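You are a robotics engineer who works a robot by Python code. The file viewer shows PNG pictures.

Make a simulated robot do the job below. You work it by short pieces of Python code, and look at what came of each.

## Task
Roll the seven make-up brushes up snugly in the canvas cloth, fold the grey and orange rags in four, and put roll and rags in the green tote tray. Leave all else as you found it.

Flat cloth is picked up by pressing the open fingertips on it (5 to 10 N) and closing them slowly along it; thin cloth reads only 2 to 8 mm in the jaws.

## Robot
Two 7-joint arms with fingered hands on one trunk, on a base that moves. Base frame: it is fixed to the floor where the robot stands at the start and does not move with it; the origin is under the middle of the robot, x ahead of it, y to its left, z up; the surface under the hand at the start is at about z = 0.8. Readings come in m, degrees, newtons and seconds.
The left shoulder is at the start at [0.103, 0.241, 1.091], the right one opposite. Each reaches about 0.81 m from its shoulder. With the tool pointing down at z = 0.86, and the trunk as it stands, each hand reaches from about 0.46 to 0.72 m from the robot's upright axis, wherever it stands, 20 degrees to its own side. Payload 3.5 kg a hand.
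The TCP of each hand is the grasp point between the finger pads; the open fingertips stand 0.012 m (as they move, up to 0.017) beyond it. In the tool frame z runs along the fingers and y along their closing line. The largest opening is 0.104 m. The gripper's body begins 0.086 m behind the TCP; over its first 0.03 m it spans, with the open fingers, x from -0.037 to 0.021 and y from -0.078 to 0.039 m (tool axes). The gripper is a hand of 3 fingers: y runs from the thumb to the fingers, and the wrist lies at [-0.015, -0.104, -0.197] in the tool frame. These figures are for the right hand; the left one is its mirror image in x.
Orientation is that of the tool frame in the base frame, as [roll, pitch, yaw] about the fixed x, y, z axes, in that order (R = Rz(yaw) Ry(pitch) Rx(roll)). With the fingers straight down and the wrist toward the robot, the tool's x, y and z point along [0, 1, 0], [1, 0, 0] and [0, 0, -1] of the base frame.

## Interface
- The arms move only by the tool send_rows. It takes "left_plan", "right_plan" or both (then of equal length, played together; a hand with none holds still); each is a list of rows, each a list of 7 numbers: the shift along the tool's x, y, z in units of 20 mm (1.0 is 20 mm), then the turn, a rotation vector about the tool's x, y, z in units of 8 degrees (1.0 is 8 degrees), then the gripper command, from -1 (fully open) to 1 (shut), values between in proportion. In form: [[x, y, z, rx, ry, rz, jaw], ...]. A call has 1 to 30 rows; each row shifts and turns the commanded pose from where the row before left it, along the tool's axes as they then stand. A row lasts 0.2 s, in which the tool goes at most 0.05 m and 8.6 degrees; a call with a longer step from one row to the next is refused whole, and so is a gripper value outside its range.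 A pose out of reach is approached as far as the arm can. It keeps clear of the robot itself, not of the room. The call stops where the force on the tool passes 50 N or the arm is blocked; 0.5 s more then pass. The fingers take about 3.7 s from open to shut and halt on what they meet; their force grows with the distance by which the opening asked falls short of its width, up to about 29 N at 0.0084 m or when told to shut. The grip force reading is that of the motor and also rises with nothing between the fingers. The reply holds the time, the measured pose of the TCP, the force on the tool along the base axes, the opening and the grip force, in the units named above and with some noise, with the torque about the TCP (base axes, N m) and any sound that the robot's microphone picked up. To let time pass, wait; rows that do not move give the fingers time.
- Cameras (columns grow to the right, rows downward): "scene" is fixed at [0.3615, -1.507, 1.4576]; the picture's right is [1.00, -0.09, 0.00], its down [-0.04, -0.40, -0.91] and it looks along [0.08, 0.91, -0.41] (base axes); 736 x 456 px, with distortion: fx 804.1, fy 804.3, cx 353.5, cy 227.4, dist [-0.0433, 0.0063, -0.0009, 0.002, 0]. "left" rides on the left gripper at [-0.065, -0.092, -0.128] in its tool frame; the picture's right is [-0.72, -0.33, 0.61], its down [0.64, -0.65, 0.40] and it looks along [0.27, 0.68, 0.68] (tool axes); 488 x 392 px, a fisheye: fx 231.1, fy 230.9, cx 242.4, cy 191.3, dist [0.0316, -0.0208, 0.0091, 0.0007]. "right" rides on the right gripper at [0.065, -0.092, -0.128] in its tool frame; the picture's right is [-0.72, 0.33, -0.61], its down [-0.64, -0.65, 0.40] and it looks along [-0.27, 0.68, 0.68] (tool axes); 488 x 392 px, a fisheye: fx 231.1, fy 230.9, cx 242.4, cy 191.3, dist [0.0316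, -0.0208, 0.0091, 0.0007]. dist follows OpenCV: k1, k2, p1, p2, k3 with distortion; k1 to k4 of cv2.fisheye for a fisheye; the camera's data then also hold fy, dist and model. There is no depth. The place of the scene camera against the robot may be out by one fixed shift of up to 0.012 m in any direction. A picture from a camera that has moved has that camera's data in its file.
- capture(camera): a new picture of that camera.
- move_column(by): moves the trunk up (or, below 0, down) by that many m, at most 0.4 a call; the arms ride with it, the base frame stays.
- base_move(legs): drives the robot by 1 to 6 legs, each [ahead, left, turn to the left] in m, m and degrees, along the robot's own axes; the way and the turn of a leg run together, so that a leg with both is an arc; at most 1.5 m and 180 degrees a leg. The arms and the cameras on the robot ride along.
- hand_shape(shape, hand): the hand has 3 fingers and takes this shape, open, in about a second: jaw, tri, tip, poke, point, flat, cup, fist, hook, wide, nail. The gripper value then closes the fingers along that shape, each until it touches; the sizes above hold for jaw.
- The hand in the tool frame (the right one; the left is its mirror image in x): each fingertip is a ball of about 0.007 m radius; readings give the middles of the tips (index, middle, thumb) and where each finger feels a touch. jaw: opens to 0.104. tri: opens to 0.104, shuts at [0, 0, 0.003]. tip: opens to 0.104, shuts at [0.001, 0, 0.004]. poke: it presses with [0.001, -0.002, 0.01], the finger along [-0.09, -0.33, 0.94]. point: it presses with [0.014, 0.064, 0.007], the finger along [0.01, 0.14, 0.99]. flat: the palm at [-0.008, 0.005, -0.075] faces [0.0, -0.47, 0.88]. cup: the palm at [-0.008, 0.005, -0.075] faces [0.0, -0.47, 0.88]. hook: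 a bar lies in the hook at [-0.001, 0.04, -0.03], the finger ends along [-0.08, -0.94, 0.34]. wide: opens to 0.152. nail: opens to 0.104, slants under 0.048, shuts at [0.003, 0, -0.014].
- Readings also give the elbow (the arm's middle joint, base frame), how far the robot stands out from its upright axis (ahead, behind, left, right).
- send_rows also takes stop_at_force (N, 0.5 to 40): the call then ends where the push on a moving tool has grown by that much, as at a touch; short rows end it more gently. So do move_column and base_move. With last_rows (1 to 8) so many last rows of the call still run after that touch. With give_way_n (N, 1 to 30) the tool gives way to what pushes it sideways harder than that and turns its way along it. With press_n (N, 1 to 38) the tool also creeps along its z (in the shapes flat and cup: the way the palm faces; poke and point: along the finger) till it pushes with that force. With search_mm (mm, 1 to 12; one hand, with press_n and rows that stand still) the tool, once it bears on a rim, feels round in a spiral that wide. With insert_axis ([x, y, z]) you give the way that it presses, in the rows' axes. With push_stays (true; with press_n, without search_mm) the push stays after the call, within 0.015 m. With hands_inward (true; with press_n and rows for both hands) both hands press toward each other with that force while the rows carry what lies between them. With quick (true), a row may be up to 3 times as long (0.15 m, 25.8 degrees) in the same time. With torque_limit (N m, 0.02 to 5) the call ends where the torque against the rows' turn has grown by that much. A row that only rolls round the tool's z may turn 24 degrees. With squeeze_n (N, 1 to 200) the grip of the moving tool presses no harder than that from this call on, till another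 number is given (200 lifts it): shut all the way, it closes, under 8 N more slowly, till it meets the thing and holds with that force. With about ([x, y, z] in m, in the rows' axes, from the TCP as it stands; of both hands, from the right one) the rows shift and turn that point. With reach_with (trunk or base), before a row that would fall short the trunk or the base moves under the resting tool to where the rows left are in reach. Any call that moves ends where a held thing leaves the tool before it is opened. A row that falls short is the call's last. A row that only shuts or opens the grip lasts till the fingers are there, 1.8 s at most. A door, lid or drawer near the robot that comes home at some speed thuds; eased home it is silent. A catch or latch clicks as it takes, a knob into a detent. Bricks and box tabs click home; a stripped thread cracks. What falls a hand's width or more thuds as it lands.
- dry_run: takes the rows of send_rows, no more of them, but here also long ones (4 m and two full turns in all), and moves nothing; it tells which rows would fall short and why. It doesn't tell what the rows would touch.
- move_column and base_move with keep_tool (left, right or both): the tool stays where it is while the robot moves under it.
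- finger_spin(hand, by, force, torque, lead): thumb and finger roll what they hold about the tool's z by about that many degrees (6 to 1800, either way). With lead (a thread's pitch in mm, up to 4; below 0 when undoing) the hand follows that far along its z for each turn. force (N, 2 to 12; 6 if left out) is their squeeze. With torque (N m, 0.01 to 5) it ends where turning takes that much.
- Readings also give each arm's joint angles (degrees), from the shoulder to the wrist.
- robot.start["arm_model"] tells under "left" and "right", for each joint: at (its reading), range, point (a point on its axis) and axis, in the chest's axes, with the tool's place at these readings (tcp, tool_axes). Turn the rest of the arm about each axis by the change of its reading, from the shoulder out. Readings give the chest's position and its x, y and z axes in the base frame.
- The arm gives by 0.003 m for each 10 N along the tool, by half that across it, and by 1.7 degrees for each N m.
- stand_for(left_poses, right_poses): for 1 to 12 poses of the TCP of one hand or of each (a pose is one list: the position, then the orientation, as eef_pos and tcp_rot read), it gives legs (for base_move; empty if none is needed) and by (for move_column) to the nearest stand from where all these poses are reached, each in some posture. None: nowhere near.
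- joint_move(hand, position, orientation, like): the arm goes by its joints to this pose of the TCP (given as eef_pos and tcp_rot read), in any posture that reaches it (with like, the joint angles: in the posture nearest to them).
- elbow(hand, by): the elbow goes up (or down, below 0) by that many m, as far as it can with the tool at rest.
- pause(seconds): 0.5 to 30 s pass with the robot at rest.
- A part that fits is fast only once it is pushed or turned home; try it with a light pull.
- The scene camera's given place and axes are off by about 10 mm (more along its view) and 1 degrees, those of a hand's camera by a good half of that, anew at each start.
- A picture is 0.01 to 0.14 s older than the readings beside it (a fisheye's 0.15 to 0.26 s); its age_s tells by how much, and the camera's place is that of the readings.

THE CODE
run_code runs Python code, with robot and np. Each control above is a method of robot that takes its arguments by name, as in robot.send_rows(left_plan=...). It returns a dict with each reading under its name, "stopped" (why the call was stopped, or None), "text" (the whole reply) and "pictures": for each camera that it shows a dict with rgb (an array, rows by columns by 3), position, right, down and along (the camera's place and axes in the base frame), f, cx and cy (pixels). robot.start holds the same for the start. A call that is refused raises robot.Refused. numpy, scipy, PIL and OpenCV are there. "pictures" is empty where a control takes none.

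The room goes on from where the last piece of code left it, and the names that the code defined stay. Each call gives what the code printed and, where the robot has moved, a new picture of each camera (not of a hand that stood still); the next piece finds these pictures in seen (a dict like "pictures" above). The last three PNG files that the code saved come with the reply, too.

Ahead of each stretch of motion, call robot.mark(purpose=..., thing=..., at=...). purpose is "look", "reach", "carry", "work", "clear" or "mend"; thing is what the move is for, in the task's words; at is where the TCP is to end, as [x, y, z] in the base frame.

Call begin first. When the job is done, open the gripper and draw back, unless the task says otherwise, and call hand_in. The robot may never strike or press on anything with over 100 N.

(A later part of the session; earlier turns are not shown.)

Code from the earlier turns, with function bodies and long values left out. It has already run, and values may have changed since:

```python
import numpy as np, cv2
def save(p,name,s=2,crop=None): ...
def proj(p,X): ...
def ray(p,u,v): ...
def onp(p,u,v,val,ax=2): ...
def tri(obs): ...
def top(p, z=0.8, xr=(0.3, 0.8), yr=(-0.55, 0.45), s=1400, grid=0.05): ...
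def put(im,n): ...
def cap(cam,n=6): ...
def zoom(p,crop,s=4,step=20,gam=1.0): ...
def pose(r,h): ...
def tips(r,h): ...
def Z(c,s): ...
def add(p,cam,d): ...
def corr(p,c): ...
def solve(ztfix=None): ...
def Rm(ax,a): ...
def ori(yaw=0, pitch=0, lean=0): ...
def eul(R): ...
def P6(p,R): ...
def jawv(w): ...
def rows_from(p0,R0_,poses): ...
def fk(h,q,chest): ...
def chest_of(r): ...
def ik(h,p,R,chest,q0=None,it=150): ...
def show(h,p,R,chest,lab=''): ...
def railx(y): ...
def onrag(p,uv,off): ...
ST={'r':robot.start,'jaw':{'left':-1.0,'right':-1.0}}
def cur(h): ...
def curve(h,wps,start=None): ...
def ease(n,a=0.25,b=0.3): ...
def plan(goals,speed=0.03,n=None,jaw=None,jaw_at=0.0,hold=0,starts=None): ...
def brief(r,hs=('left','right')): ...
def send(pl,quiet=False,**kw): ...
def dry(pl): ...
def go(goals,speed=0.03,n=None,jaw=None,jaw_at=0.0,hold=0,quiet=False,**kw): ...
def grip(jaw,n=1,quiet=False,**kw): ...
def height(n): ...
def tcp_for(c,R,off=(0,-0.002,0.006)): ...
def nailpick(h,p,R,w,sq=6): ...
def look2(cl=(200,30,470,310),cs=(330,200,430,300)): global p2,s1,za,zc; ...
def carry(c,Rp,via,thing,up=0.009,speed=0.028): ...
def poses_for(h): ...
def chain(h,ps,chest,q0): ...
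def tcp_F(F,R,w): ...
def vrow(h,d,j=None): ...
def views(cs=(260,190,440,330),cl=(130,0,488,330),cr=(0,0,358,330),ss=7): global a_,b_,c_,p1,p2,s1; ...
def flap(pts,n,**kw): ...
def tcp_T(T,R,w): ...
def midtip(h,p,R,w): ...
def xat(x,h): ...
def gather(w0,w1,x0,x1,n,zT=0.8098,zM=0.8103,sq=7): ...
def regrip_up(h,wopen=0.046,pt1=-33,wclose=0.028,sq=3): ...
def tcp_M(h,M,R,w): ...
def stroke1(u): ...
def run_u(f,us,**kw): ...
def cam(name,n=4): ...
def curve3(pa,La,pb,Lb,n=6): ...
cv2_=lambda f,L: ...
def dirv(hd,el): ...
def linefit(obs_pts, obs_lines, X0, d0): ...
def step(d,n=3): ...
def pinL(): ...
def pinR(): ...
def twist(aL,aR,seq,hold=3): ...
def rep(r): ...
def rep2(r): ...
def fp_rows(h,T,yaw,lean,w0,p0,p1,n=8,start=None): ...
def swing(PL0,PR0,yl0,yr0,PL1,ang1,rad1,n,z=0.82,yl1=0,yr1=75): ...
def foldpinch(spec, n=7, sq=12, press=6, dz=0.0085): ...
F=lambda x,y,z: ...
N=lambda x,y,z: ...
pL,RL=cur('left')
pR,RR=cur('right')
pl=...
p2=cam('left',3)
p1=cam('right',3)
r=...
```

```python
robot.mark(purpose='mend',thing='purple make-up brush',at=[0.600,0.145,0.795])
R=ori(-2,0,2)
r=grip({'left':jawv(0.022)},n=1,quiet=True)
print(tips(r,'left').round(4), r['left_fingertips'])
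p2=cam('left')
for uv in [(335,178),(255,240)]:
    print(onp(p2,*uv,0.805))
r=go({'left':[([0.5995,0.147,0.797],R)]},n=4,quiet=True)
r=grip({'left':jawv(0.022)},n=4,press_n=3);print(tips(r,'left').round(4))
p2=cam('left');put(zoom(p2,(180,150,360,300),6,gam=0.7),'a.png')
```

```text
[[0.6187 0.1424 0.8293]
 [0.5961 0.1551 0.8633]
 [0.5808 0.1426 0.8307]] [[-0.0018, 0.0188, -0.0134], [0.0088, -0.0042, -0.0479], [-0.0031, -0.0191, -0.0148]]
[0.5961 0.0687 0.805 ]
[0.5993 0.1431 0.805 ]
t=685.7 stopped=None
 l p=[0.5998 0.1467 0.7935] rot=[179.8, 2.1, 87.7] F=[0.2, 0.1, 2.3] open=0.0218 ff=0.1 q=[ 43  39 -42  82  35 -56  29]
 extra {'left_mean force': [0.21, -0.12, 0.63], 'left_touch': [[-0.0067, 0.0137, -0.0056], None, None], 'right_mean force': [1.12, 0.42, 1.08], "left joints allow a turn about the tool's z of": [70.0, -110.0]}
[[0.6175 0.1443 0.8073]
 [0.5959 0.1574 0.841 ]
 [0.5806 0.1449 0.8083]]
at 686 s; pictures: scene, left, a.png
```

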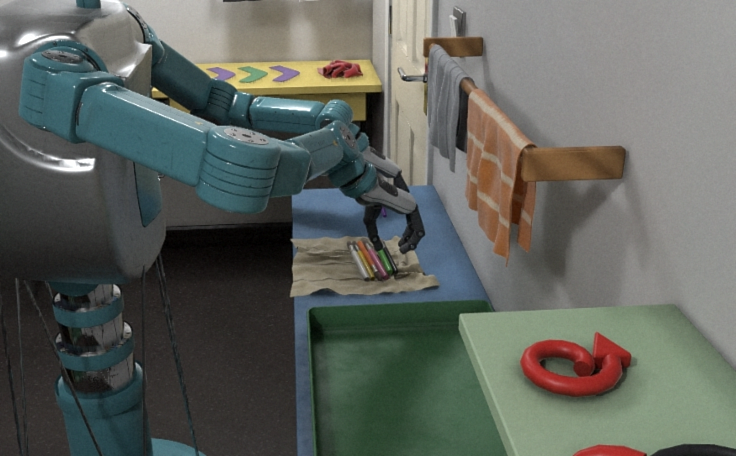

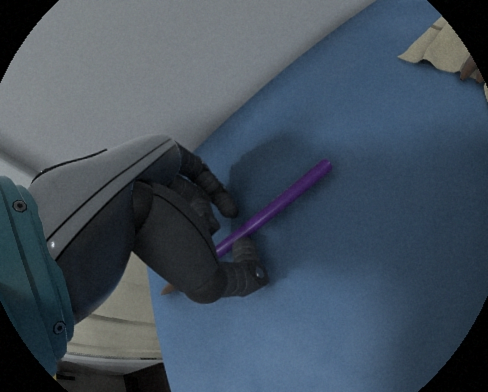

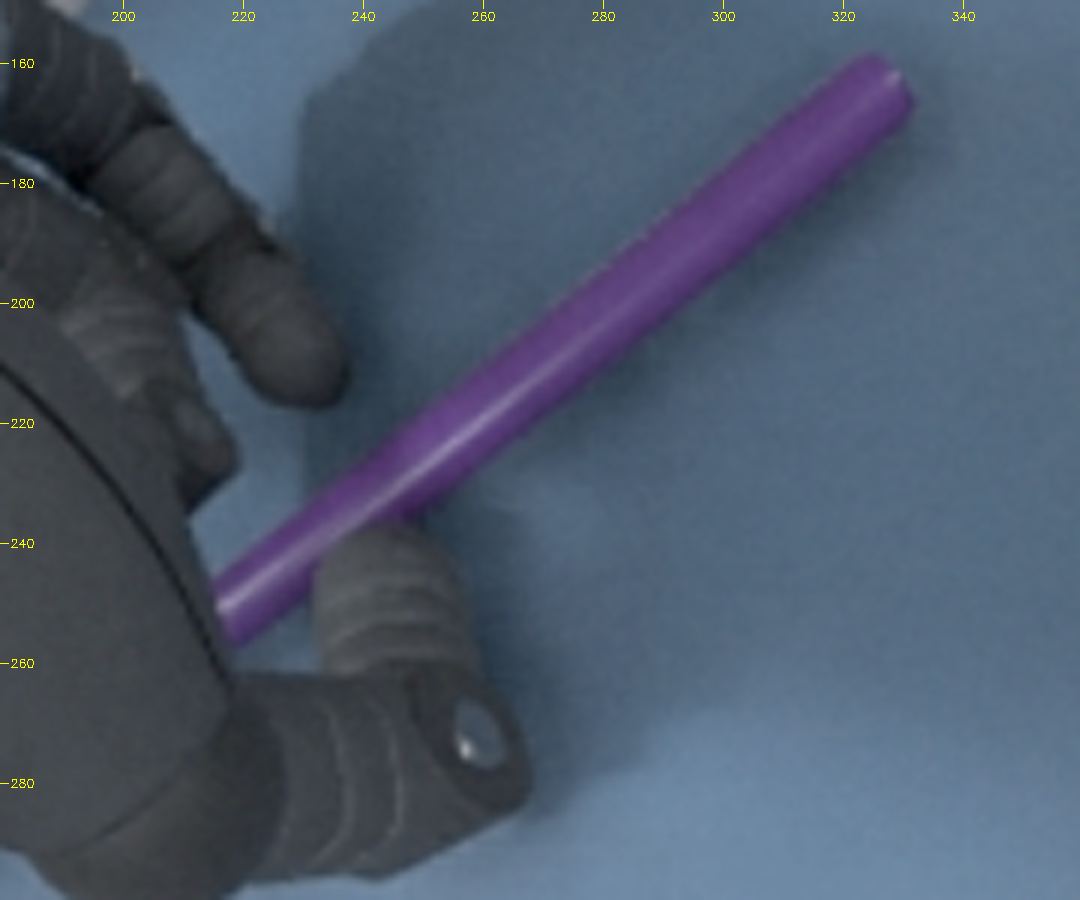

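```python
r=grip({'left':1.0},n=2,press_n=3,squeeze_n=6);print(r['left_fingertips'])
if r['left_gripper_opening' if 'left_gripper_opening' in r else [k for k in r if k.startswith('left') and 'open' in k][0]]>0.003:
    robot.mark(purpose='carry',thing='purple make-up brush',at=[0.527,-0.15,0.815])
    r=send({'left_plan':[vrow('left',[0,0,0.008],1.0)]*5})
p1=cam('right')
for nm,a,b in [('white',(80,595),(500,848)),('yellow',(95,568),(500,812)),('orange',(130,562),(545,798)),('pink',(135,528),(540,757)),('green',(168,487),(545,722)),('black',(185,466),(550,693))]:
    print(nm,onp(p1,a[0]/3,a[1]/3,0.81),onp(p1,b[0]/3,b[1]/3,0.81))
p2=cam('left');put(zoom(p2,(130,0,488,330),3,gam=0.7),'a.png')
```

```text
t=687.6 stopped=None
 l p=[0.5998 0.1466 0.7931] rot=[179.8, 2.1, 87.8] F=[-0.4, 0.2, 2.6] open=0.0041 ff=6.6 q=[ 43  39 -42  82  35 -56  29]
 extra {'left_mean force': [0.24, 0.06, 1.96], 'left_touch': [[-0.0048, 0.0034, -0.0123], None, [-0.003, -0.0064, -0.0129]], 'right_mean force': [1.08, 0.41, 1.06], "left joints allow a turn about the tool's z of": [70.0, -110.0]}
[[-0.0044, 0.0071, -0.014], [0.0088, -0.0042, -0.0549], [-0.0032, -0.012, -0.0157]]
t=689.0 stopped=None
 l p=[0.5991 0.1464 0.8327] rot=[179.8, 2.1, 87.7] F=[0.3, -0.4, 0.5] open=0.0033 ff=6.4 q=[ 45  41 -41  88  37 -62  30]
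 extra {'left_touch': [[-0.0039, 0.0024, -0.0124], None, [-0.0029, -0.0059, -0.0132]], "left joints allow a turn about the tool's z of": [80.0, -110.0]}
white [ 0.5032 -0.0616  0.81  ] [ 0.5208 -0.2271  0.81  ]
yellow [ 0.5139 -0.0582  0.81  ] [ 0.5314 -0.2215  0.81  ]
orange [ 0.5242 -0.0668  0.81  ] [ 0.5437 -0.2322  0.81  ]
pink [ 0.5348 -0.0578  0.81  ] [ 0.5556 -0.2241  0.81  ]
green [ 0.5553 -0.0541  0.81  ] [ 0.5679 -0.2196  0.81  ]
black [ 0.5664 -0.0518  0.81  ] [ 0.5786 -0.2159  0.81  ]
at 689 s; pictures: scene, left, a.png
```

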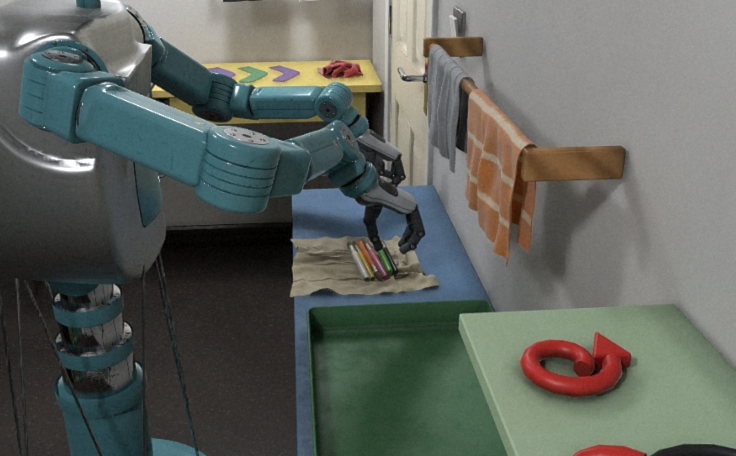

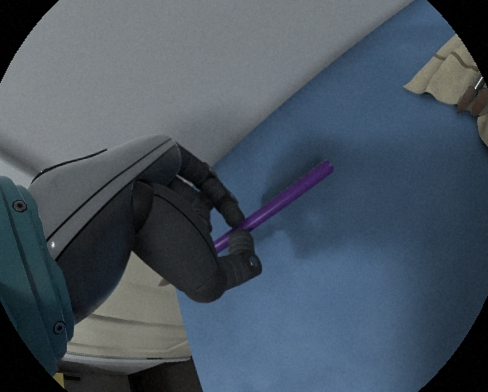

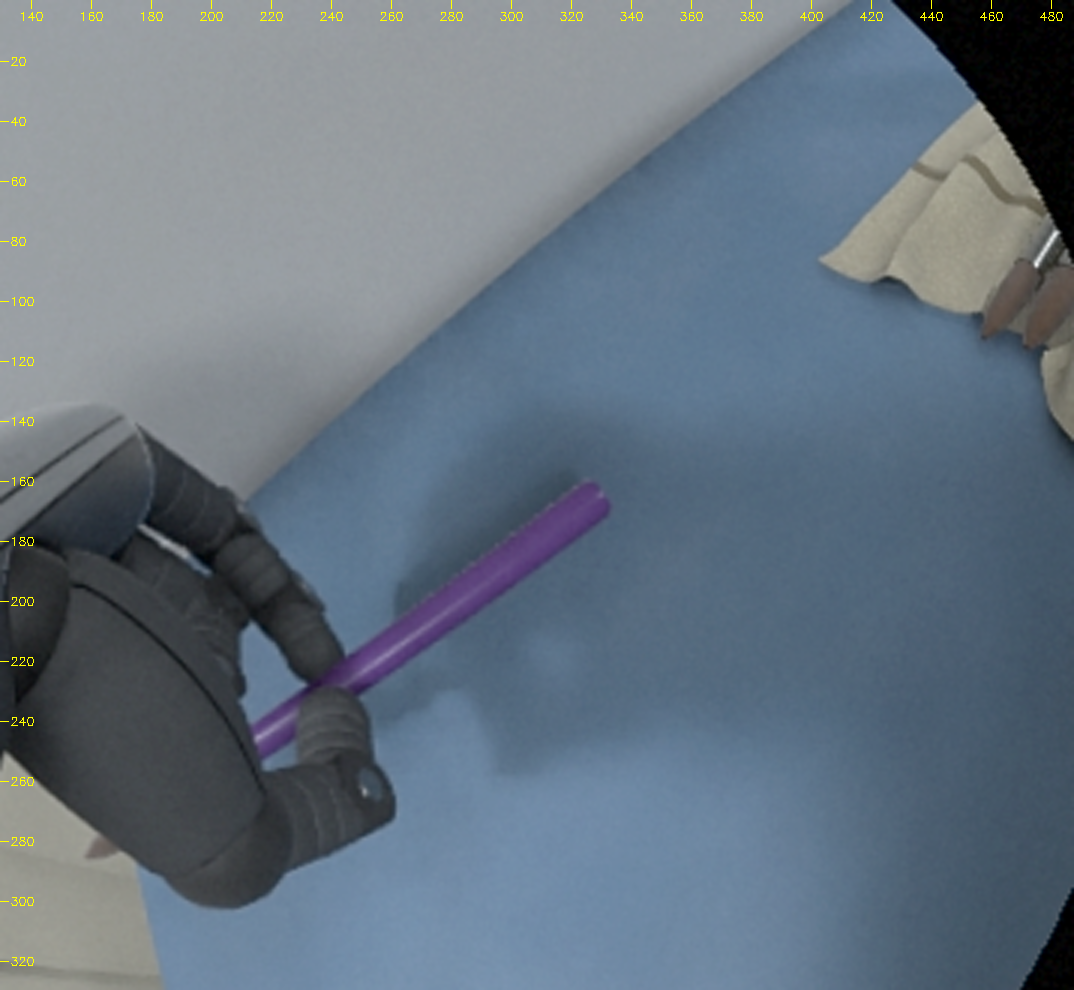

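```python
Rl=ori(6.5,0,2)
pl=plan({'left':[([0.575,0.06,0.85],ori(1,0,2)),([0.53,-0.12,0.845],Rl),([0.529,-0.147,0.828],Rl),([0.529,-0.148,0.8115],Rl)],
         'right':[([0.585,-0.285,0.89],ori(0,0,-12)),([0.60,-0.295,0.885],ori(0,0,-12))]},speed=0.028,hold=1)
print(dry(pl))
r=send(pl)
views()
```

```text
17 rows: every row is in reach
left fingertips at the last pose, as now bent (base frame): [[0.538, -0.151, 0.825], [0.527, -0.138, 0.869], [0.519, -0.152, 0.826]]
right fingertips at the last pose, as now bent (base frame): [[0.62, -0.288, 0.882], [0.62, -0.305, 0.879], [0.579, -0.294, 0.882]]
every row is in reach
left fingertips at the last pose, as now bent (base frame): [[0.538, -0.151, 0.825], [0.527, -0.138, 0.869], [0.519, -0.152, 0.826]]
right fingertips at the last pose, as now bent (base frame): [[0.62, -0.288, 0.882], [0.62, -0.305, 0.879], [0.579, -0.294, 0.882]]
t=692.7 stopped=None
 l p=[ 0.5308 -0.1489  0.8103] rot=[-179.8, 2.0, 96.5] F=[0.6, 0.1, 0.3] open=0.0033 ff=6.0 q=[ 46   3 -59  86   2 -86  65]
 r p=[ 0.6001 -0.2945  0.8848] rot=[-179.9, -11.8, 90.0] F=[0.2, 0.4, 0.8] open=0.0278 ff=0.0 q=[ 83  41 -92  94  48 -52  72]
 extra {'left_touch': [[-0.004, 0.0015, -0.0123], None, [-0.0033, -0.0072, -0.0128]], "left joints allow a turn about the tool's z of": [120.0, -50.0], "right joints allow a turn about the tool's z of": [110.0, -30.0]}
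at 693 s; pictures: scene, right, left, a.png, b.png, c.png
```

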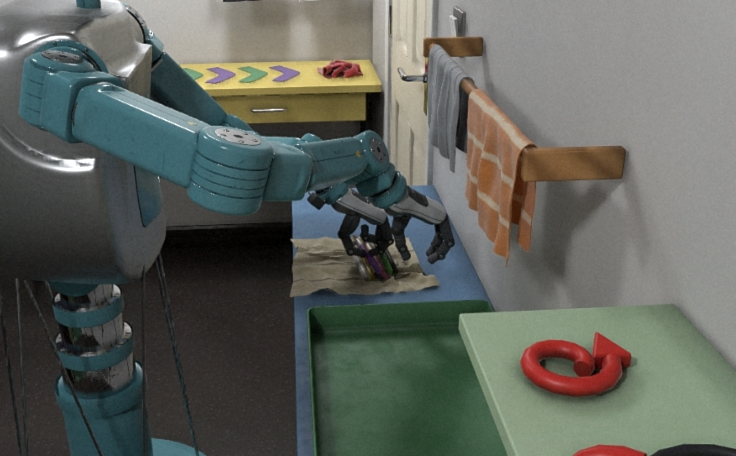

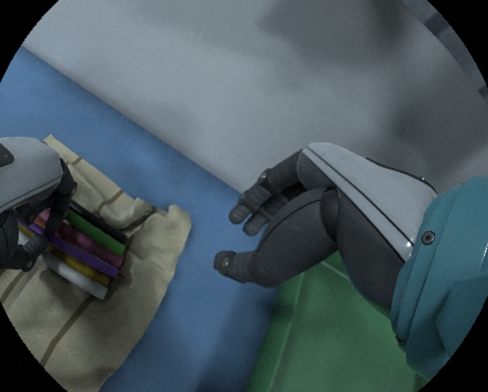

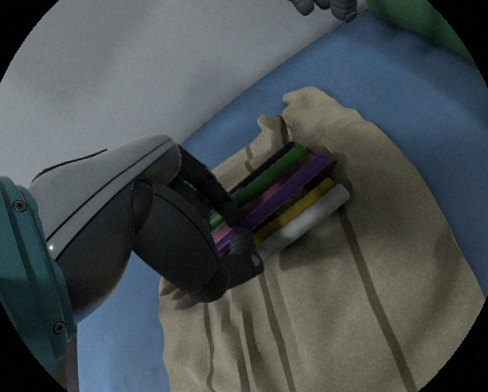

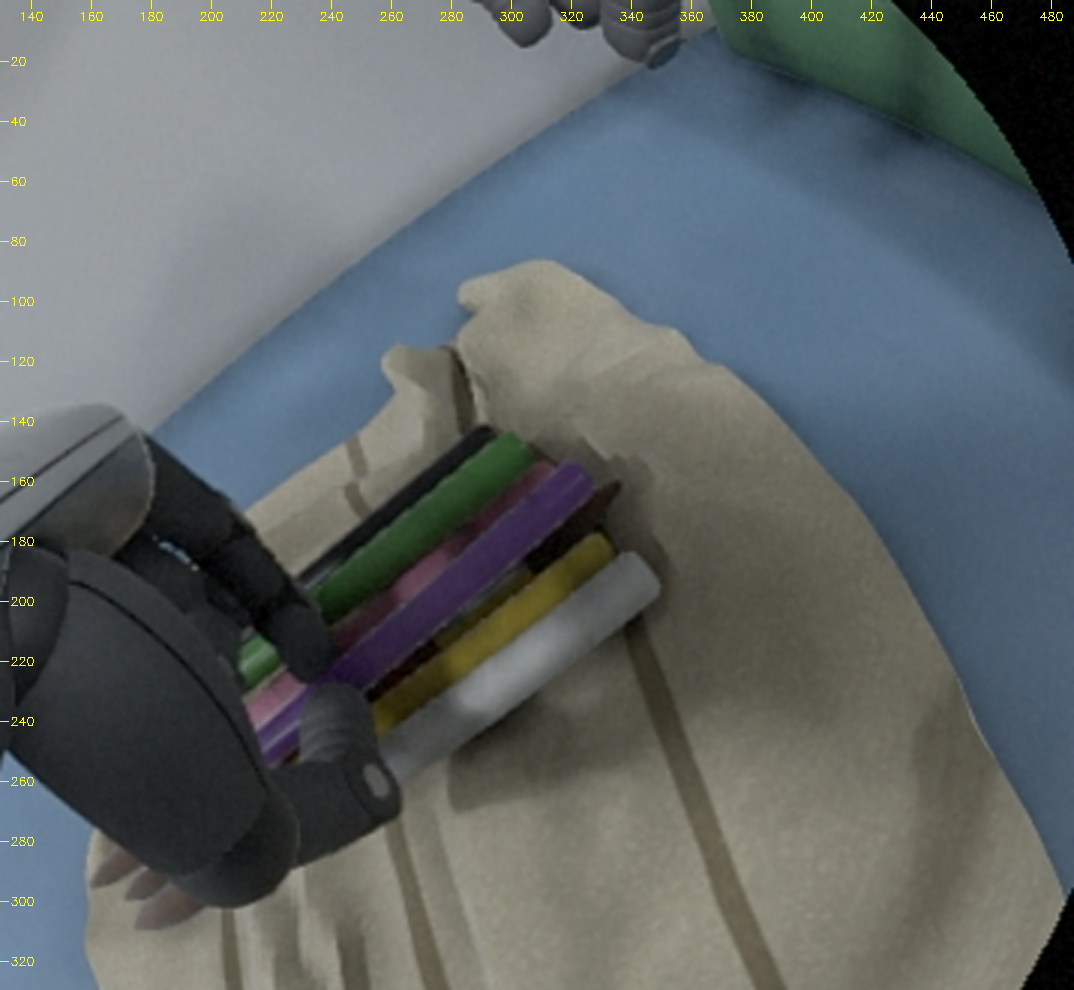

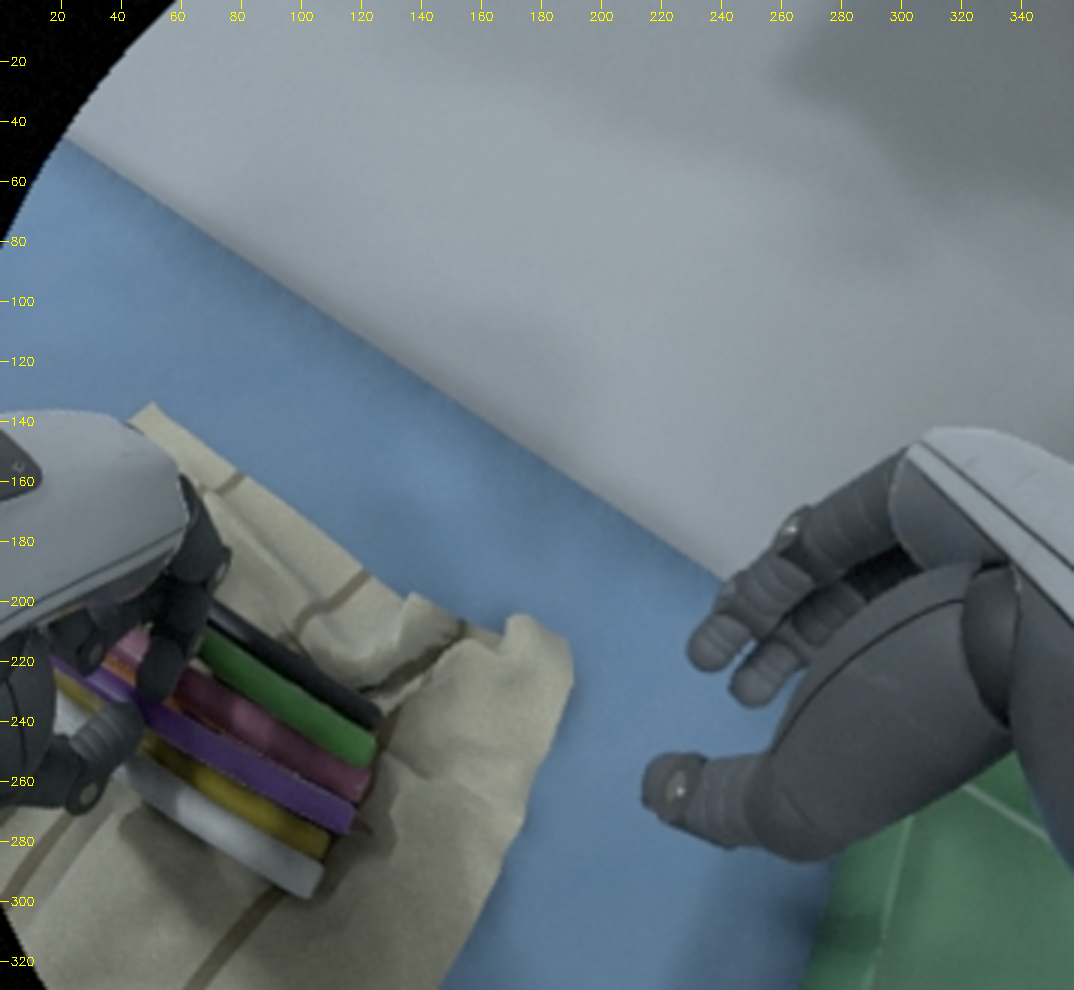

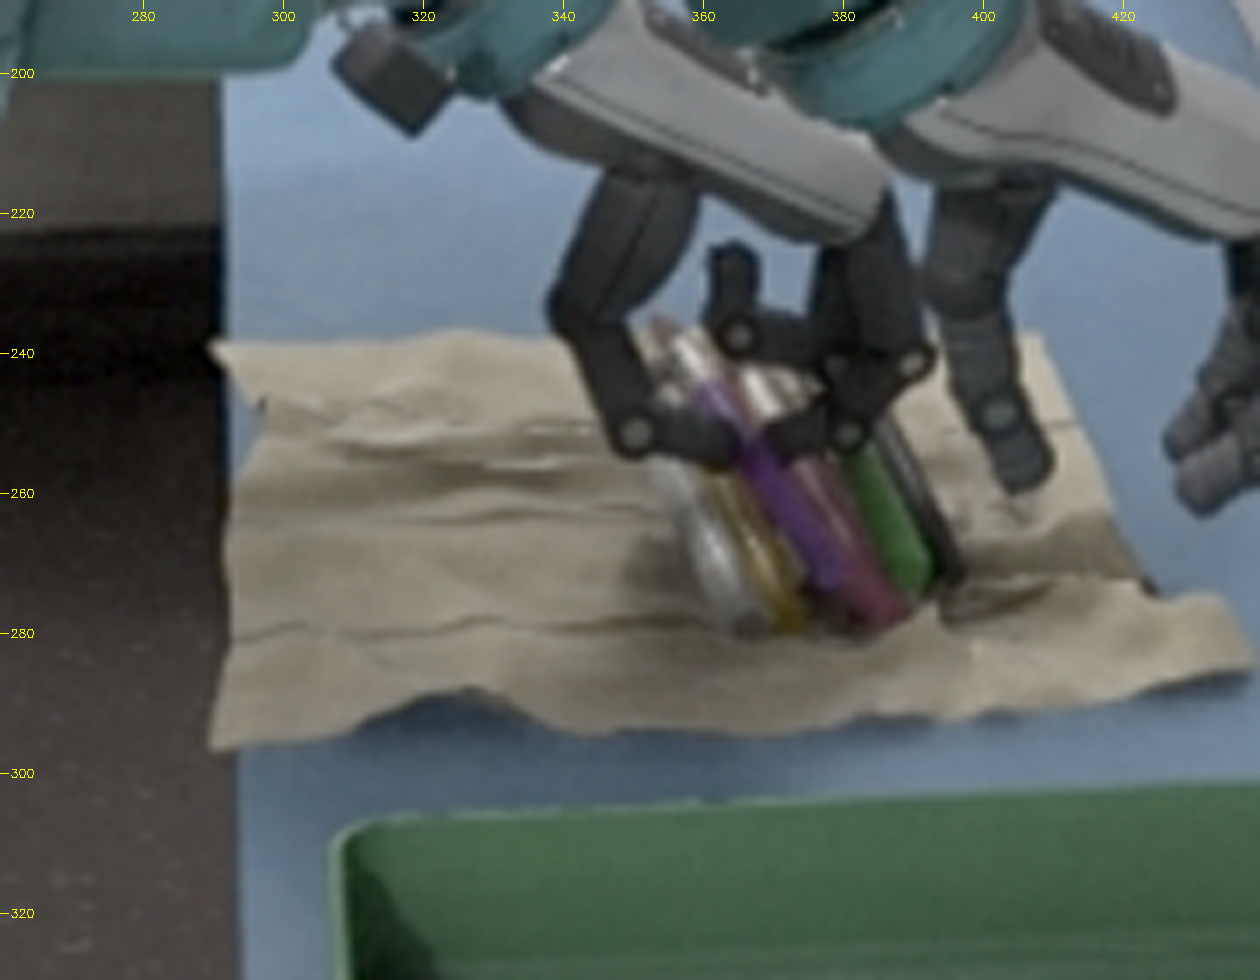

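```python
robot.mark(purpose='clear',thing='purple make-up brush',at=[0.59,-0.03,0.875])
r=grip({'left':jawv(0.018)},n=1,quiet=True)
r=go({'left':[([0.533,-0.145,0.835],Rl),([0.56,-0.09,0.87],ori(3,0,6)),([0.59,-0.035,0.878],ori(0,1,8))]},speed=0.03,quiet=True)
r=robot.hand_shape(shape='jaw',hand='left');ST['r']={**ST['r'],**r};ST['jaw']['left']=-1
s1=cam('scene');p2=cam('left');p1=cam('right')
A=top(p2,0.804,(0.38,0.70),(-0.31,0.02),2600,0.02);B=top(p1,0.804,(0.38,0.70),(-0.31,0.02),2600,0.02)
put(np.hstack([A,B]),'a.png')
put(zoom(p2,(200,60,460,330),4,gam=0.7),'b.png')
put(zoom(s1,(260,190,440,330),7,gam=0.7),'c.png')
```

```text
at 697 s; pictures: scene, left, a.png, b.png, c.png
```

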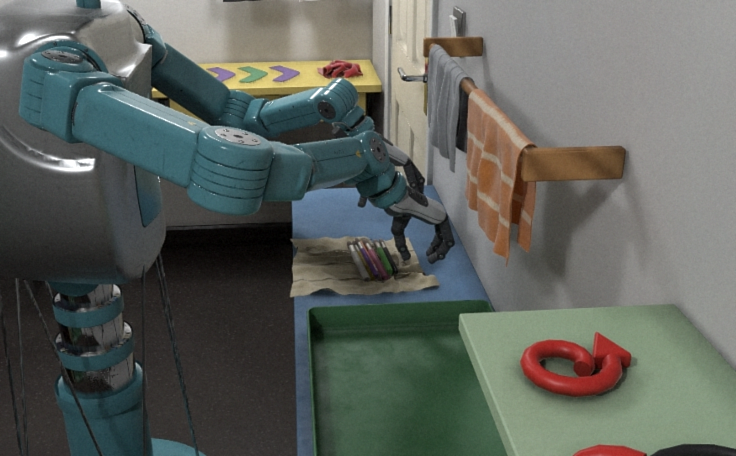

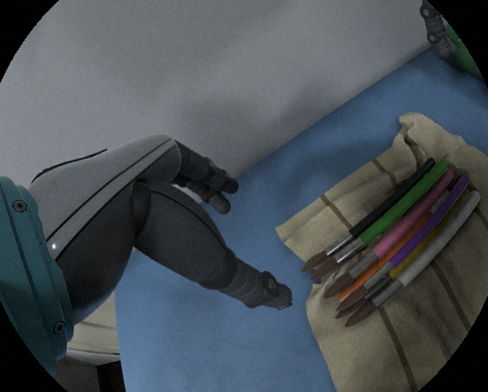

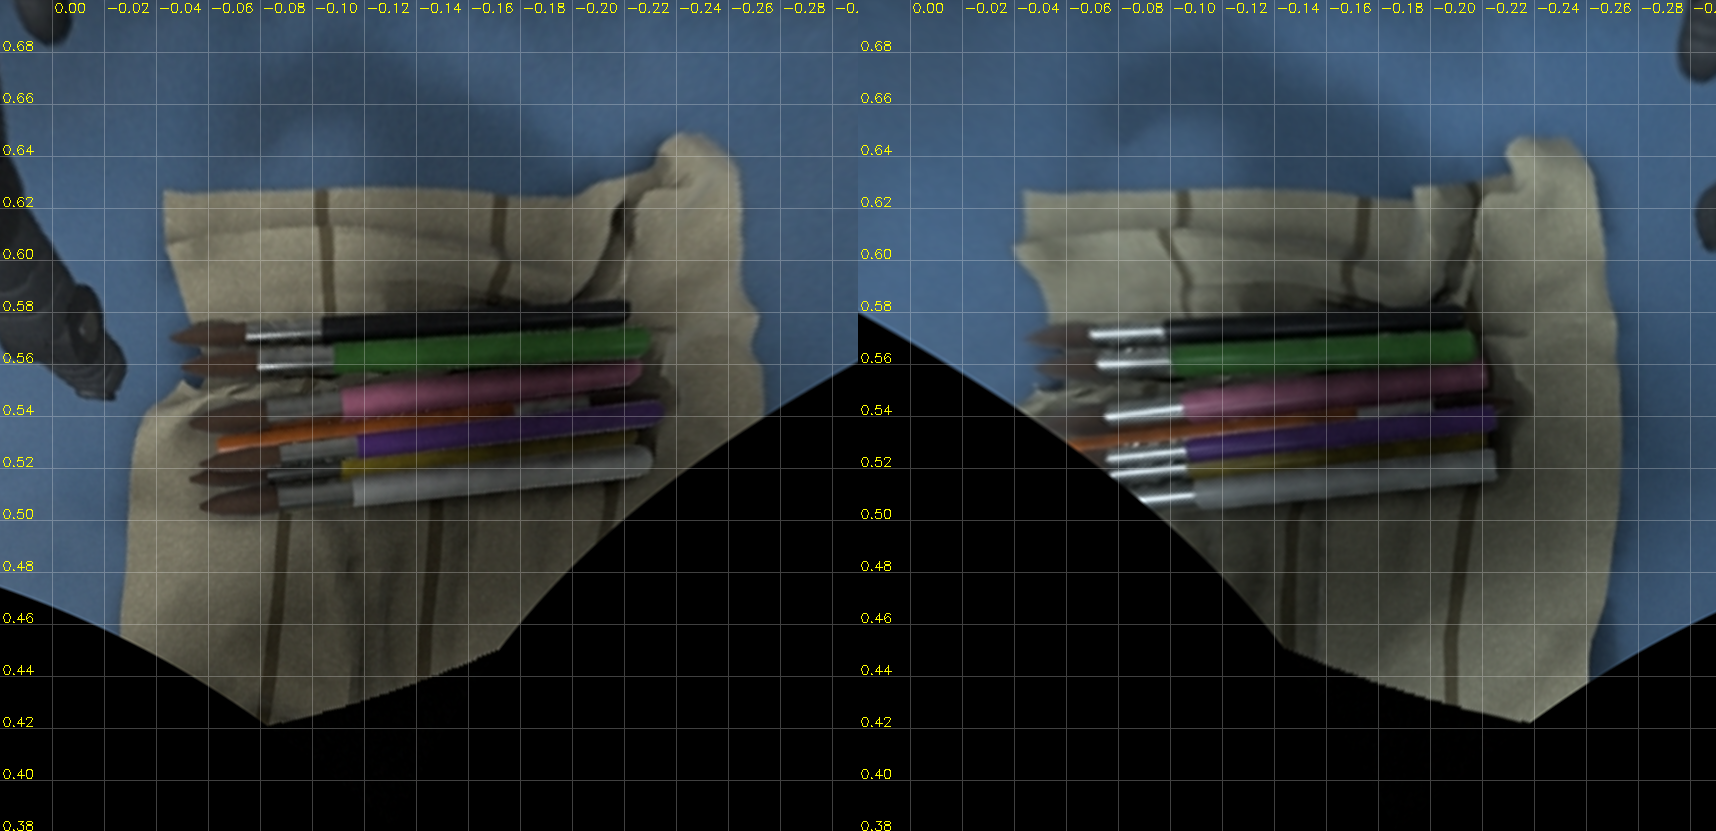

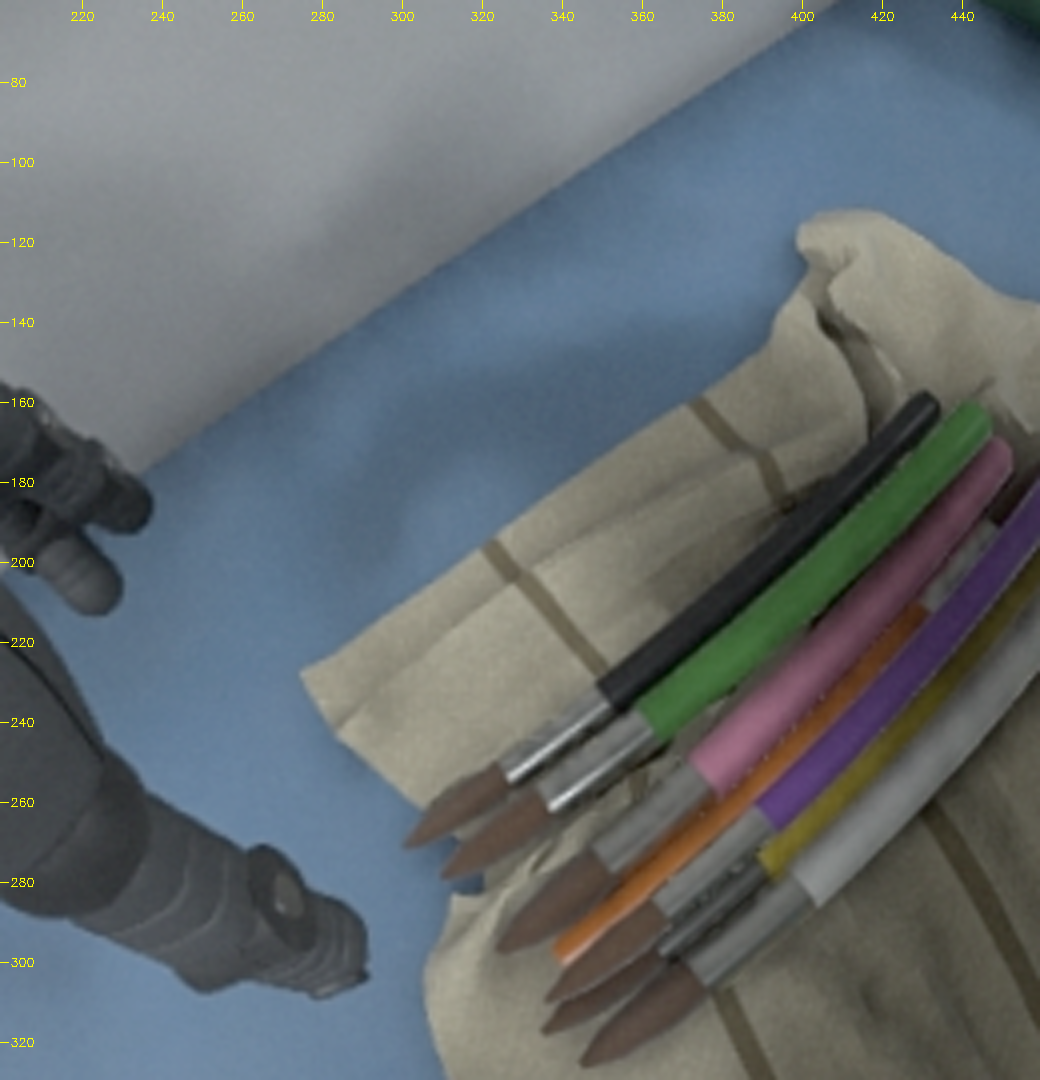

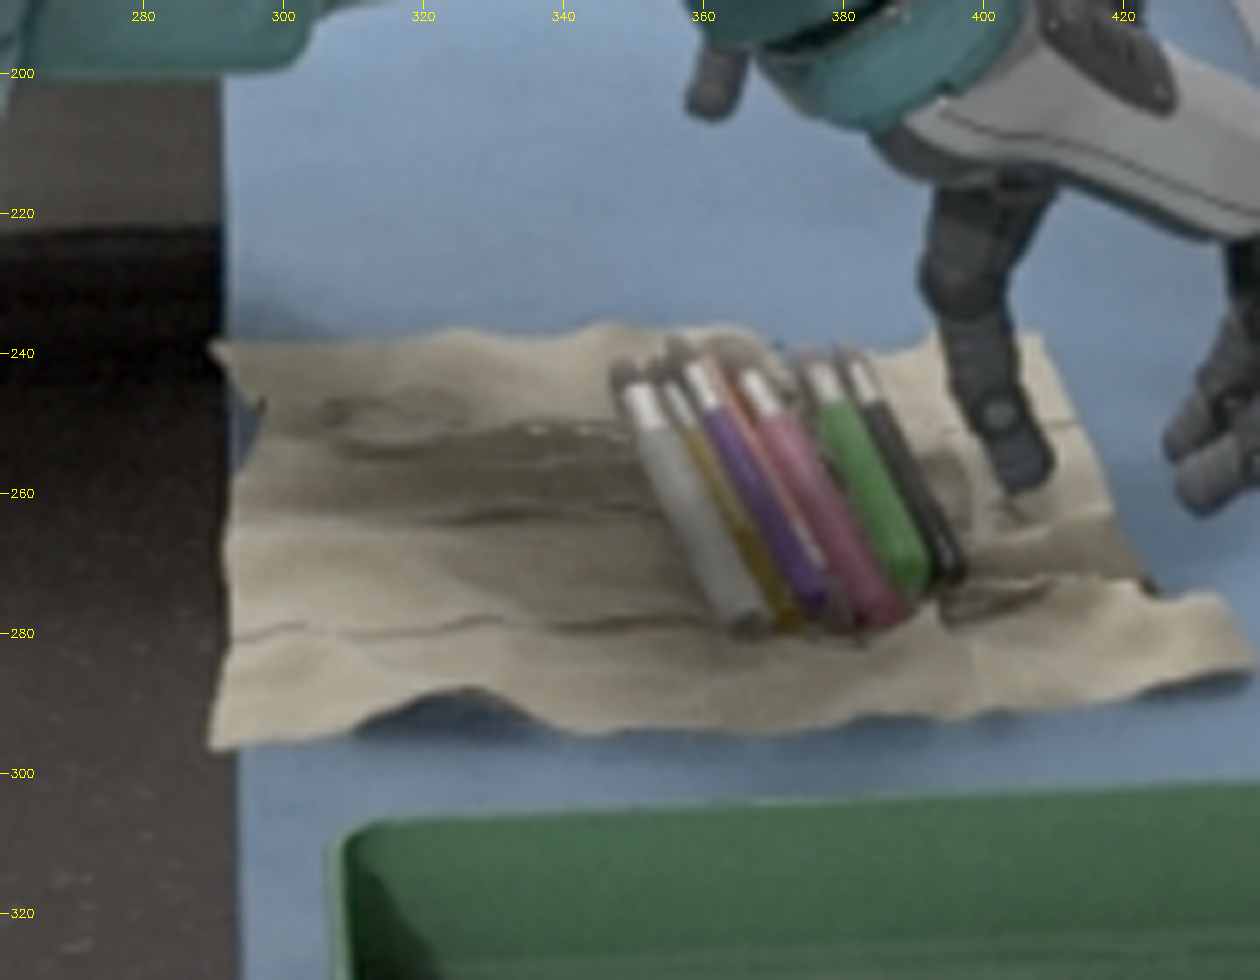

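```python
robot.mark(purpose='reach',thing='far corners of the canvas cloth',at=[0.607,-0.062,0.815])
wl,wr=0.015,0.018
RL=ori(0,1,7);RR=ori(0,1,-7)
pL=tcp_T([0.593,-0.062,0.824],RL,wl);pR=tcp_T([0.604,-0.247,0.826],RR,wr)
pl=plan({'left':[(pL+[0,0.008,0.035],RL),(pL,RL)],'right':[(pR+[0,-0.01,0.035],RR),(pR,RR)]},n=14,jaw={'left':jawv(wl),'right':jawv(wr)},hold=2)
r=send(pl)
for h in ('left','right'): print(tips(r,h).round(4).tolist())
views((300,190,480,330))
```

```text
t=700.5 stopped=None
 l p=[ 0.607  -0.062   0.8259] rot=[-179.1, 6.8, 90.0] F=[0.1, -0.2, -0.2] open=0.0144 ff=0.1 q=[ 50  14 -48  80  19 -71  47]
 r p=[ 0.6204 -0.2473  0.8286] rot=[-179.2, -7.2, 89.9] F=[1.3, 0.0, 0.5] open=0.0159 ff=0.0 q=[ 80  27 -95  79  43 -52  73]
 extra {'left_mean force': [0.34, -0.23, -0.06], 'right_mean force': [1.34, 0.2, 0.62], "left joints allow a turn about the tool's z of": [80.0, -80.0], "right joints allow a turn about the tool's z of": [80.0, -30.0]}
[[0.6208, -0.0684, 0.8229], [0.6209, -0.0517, 0.8199], [0.5908, -0.0627, 0.8234]]
[[0.6357, -0.2408, 0.8254], [0.636, -0.2576, 0.8228], [0.6032, -0.2466, 0.8249]]
at 700 s; pictures: scene, right, left, a.png, b.png, c.png
```

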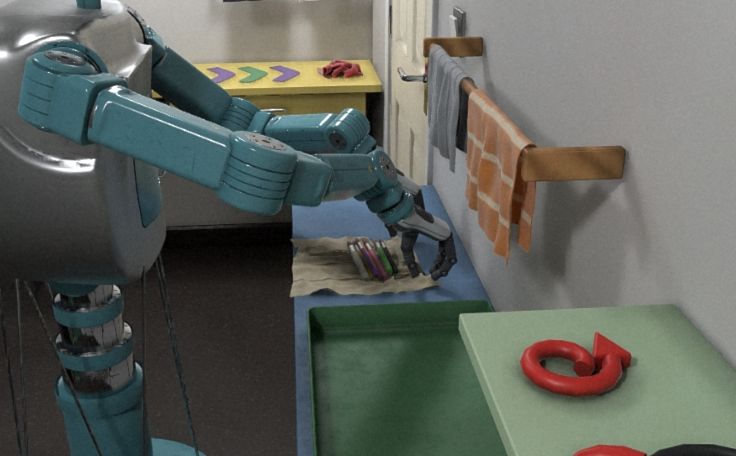

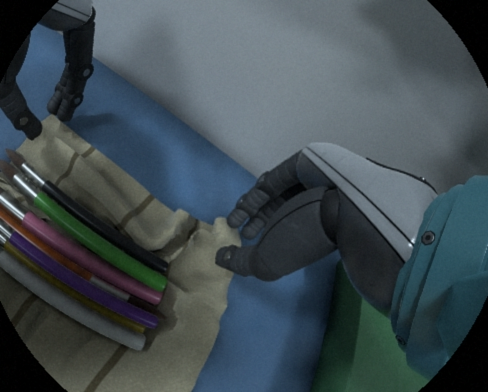

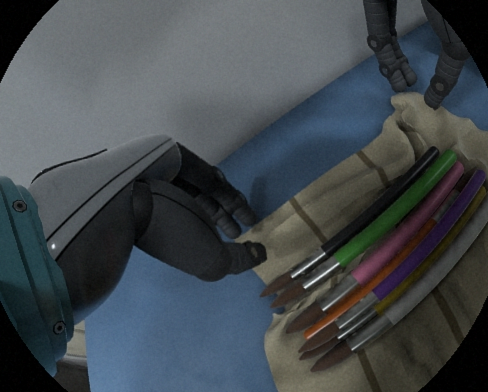

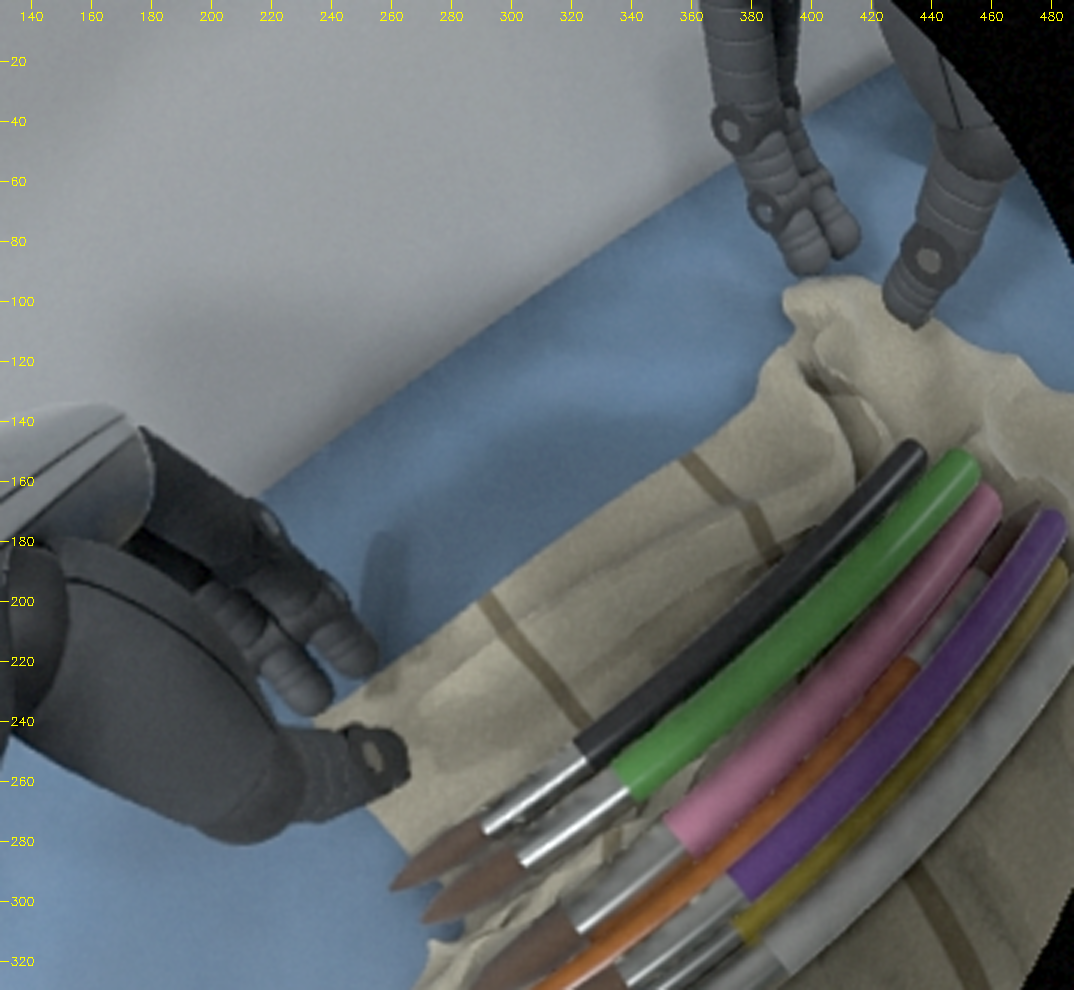

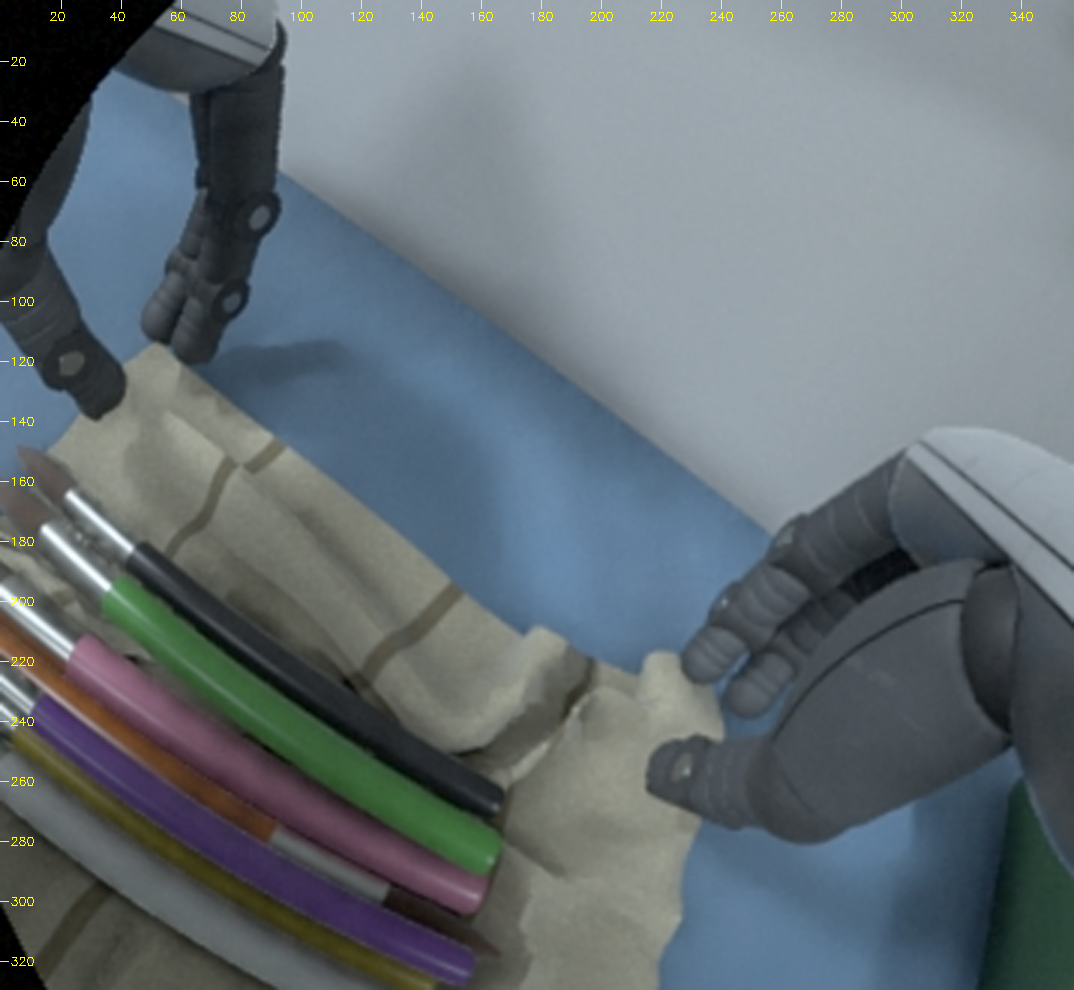

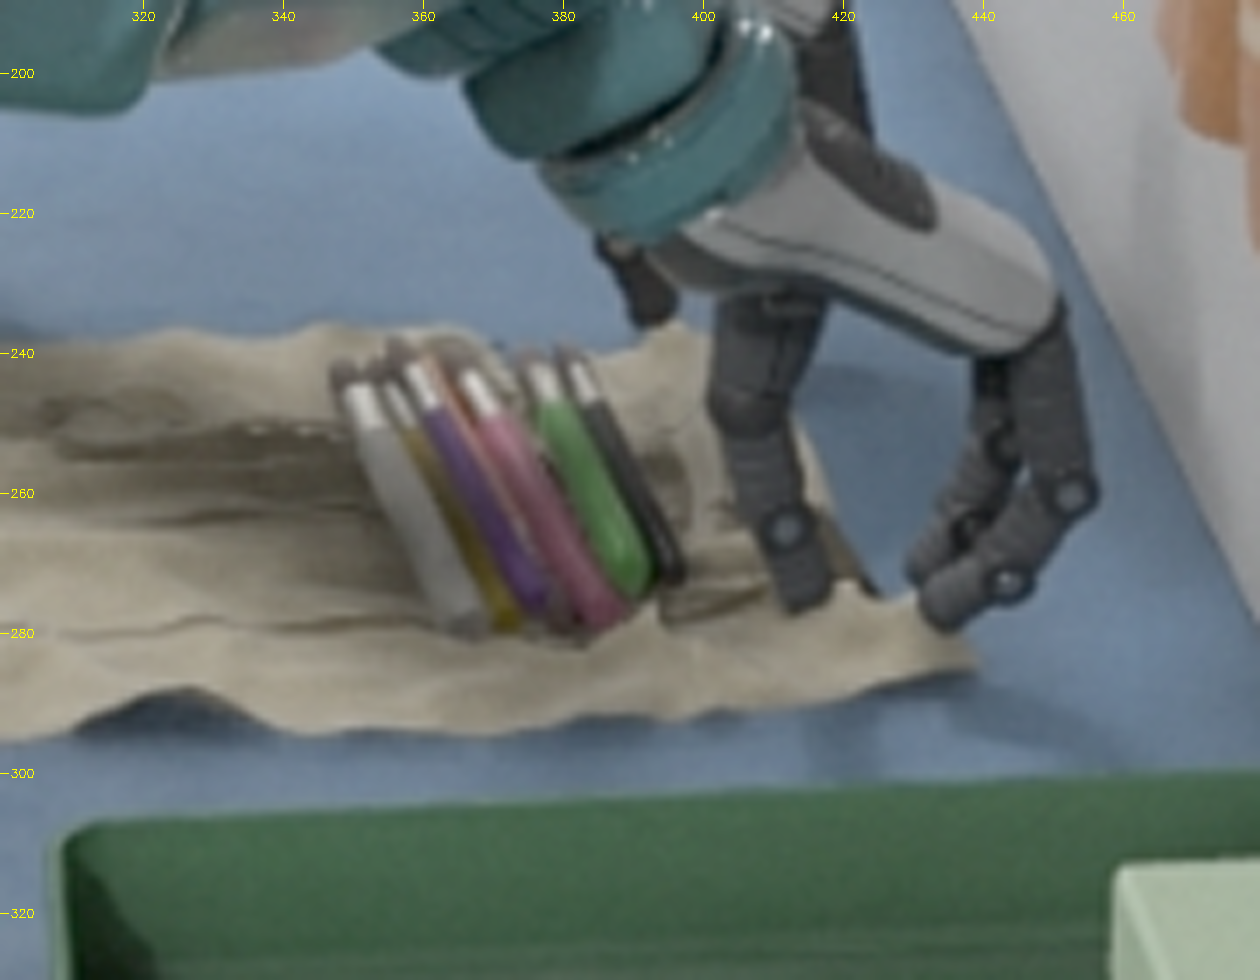

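```python
r=foldpinch({'left':(0,7,wl),'right':(0,-7,wr)},n=4,sq=12,press=6)
if not r['stopped']:
    robot.mark(purpose='work',thing='canvas cloth: draw the pleats out',at=[0.61,-0.045,0.87])
    r=send({'left_plan':[vrow('left',[0.0,0.002,0.006],1.0)]*4,'right_plan':[vrow('right',[0.0,-0.001,0.006],1.0)]*4})
for h in ('left','right'): print(tips(r,h).round(4).tolist())
views((300,190,480,330))
```

```text
left [[0.6214, -0.0684, 0.81], [0.6218, -0.0511, 0.8091], [0.5914, -0.0627, 0.8105]] [1.0, 0.3, 4.9]
right [[0.6357, -0.2404, 0.8102], [0.636, -0.2572, 0.8076], [0.6033, -0.2462, 0.8097]] [1.0, 1.4, 4.1]
t=704.3 stopped=None
 l p=[ 0.5994 -0.0628  0.8117] rot=[-174.4, 7.2, 90.6] F=[2.0, 0.3, 5.6] open=0.0048 ff=11.9 q=[ 50  12 -47  76  22 -72  45]
 r p=[ 0.6106 -0.2468  0.8112] rot=[-174.6, -7.1, 89.2] F=[1.9, -0.7, 5.0] open=0.0096 ff=11.6 q=[ 78  25 -95  75  49 -52  69]
 extra {'left_mean force': [1.78, 0.3, 5.5], 'left_touch': [[-0.0012, 0.008, 0.0112], None, None], 'right_mean force': [1.99, -0.84, 4.78], "left joints allow a turn about the tool's z of": [80.0, -70.0], "right joints allow a turn about the tool's z of": [70.0, -30.0]}
t=705.5 stopped=None
 l p=[ 0.5976 -0.0546  0.8318] rot=[-174.1, 7.1, 90.6] F=[0.2, 0.0, -0.7] open=0.0019 ff=5.6 q=[ 51  14 -46  80  23 -75  44]
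 r p=[ 0.6096 -0.2506  0.833 ] rot=[-174.4, -7.1, 89.2] F=[1.0, 0.4, -0.1] open=0.0059 ff=12.1 q=[ 80  27 -94  79  50 -54  68]
 extra {"left joints allow a turn about the tool's z of": [80.0, -80.0], "right joints allow a turn about the tool's z of": [80.0, -30.0]}
[[0.6034, -0.0612, 0.828], [0.6035, -0.0437, 0.8262], [0.592, -0.0537, 0.8299]]
[[0.6188, -0.2443, 0.8297], [0.6167, -0.2611, 0.8294], [0.6075, -0.2499, 0.8345]]
at 706 s; pictures: scene, right, left, a.png, b.png, c.png
```

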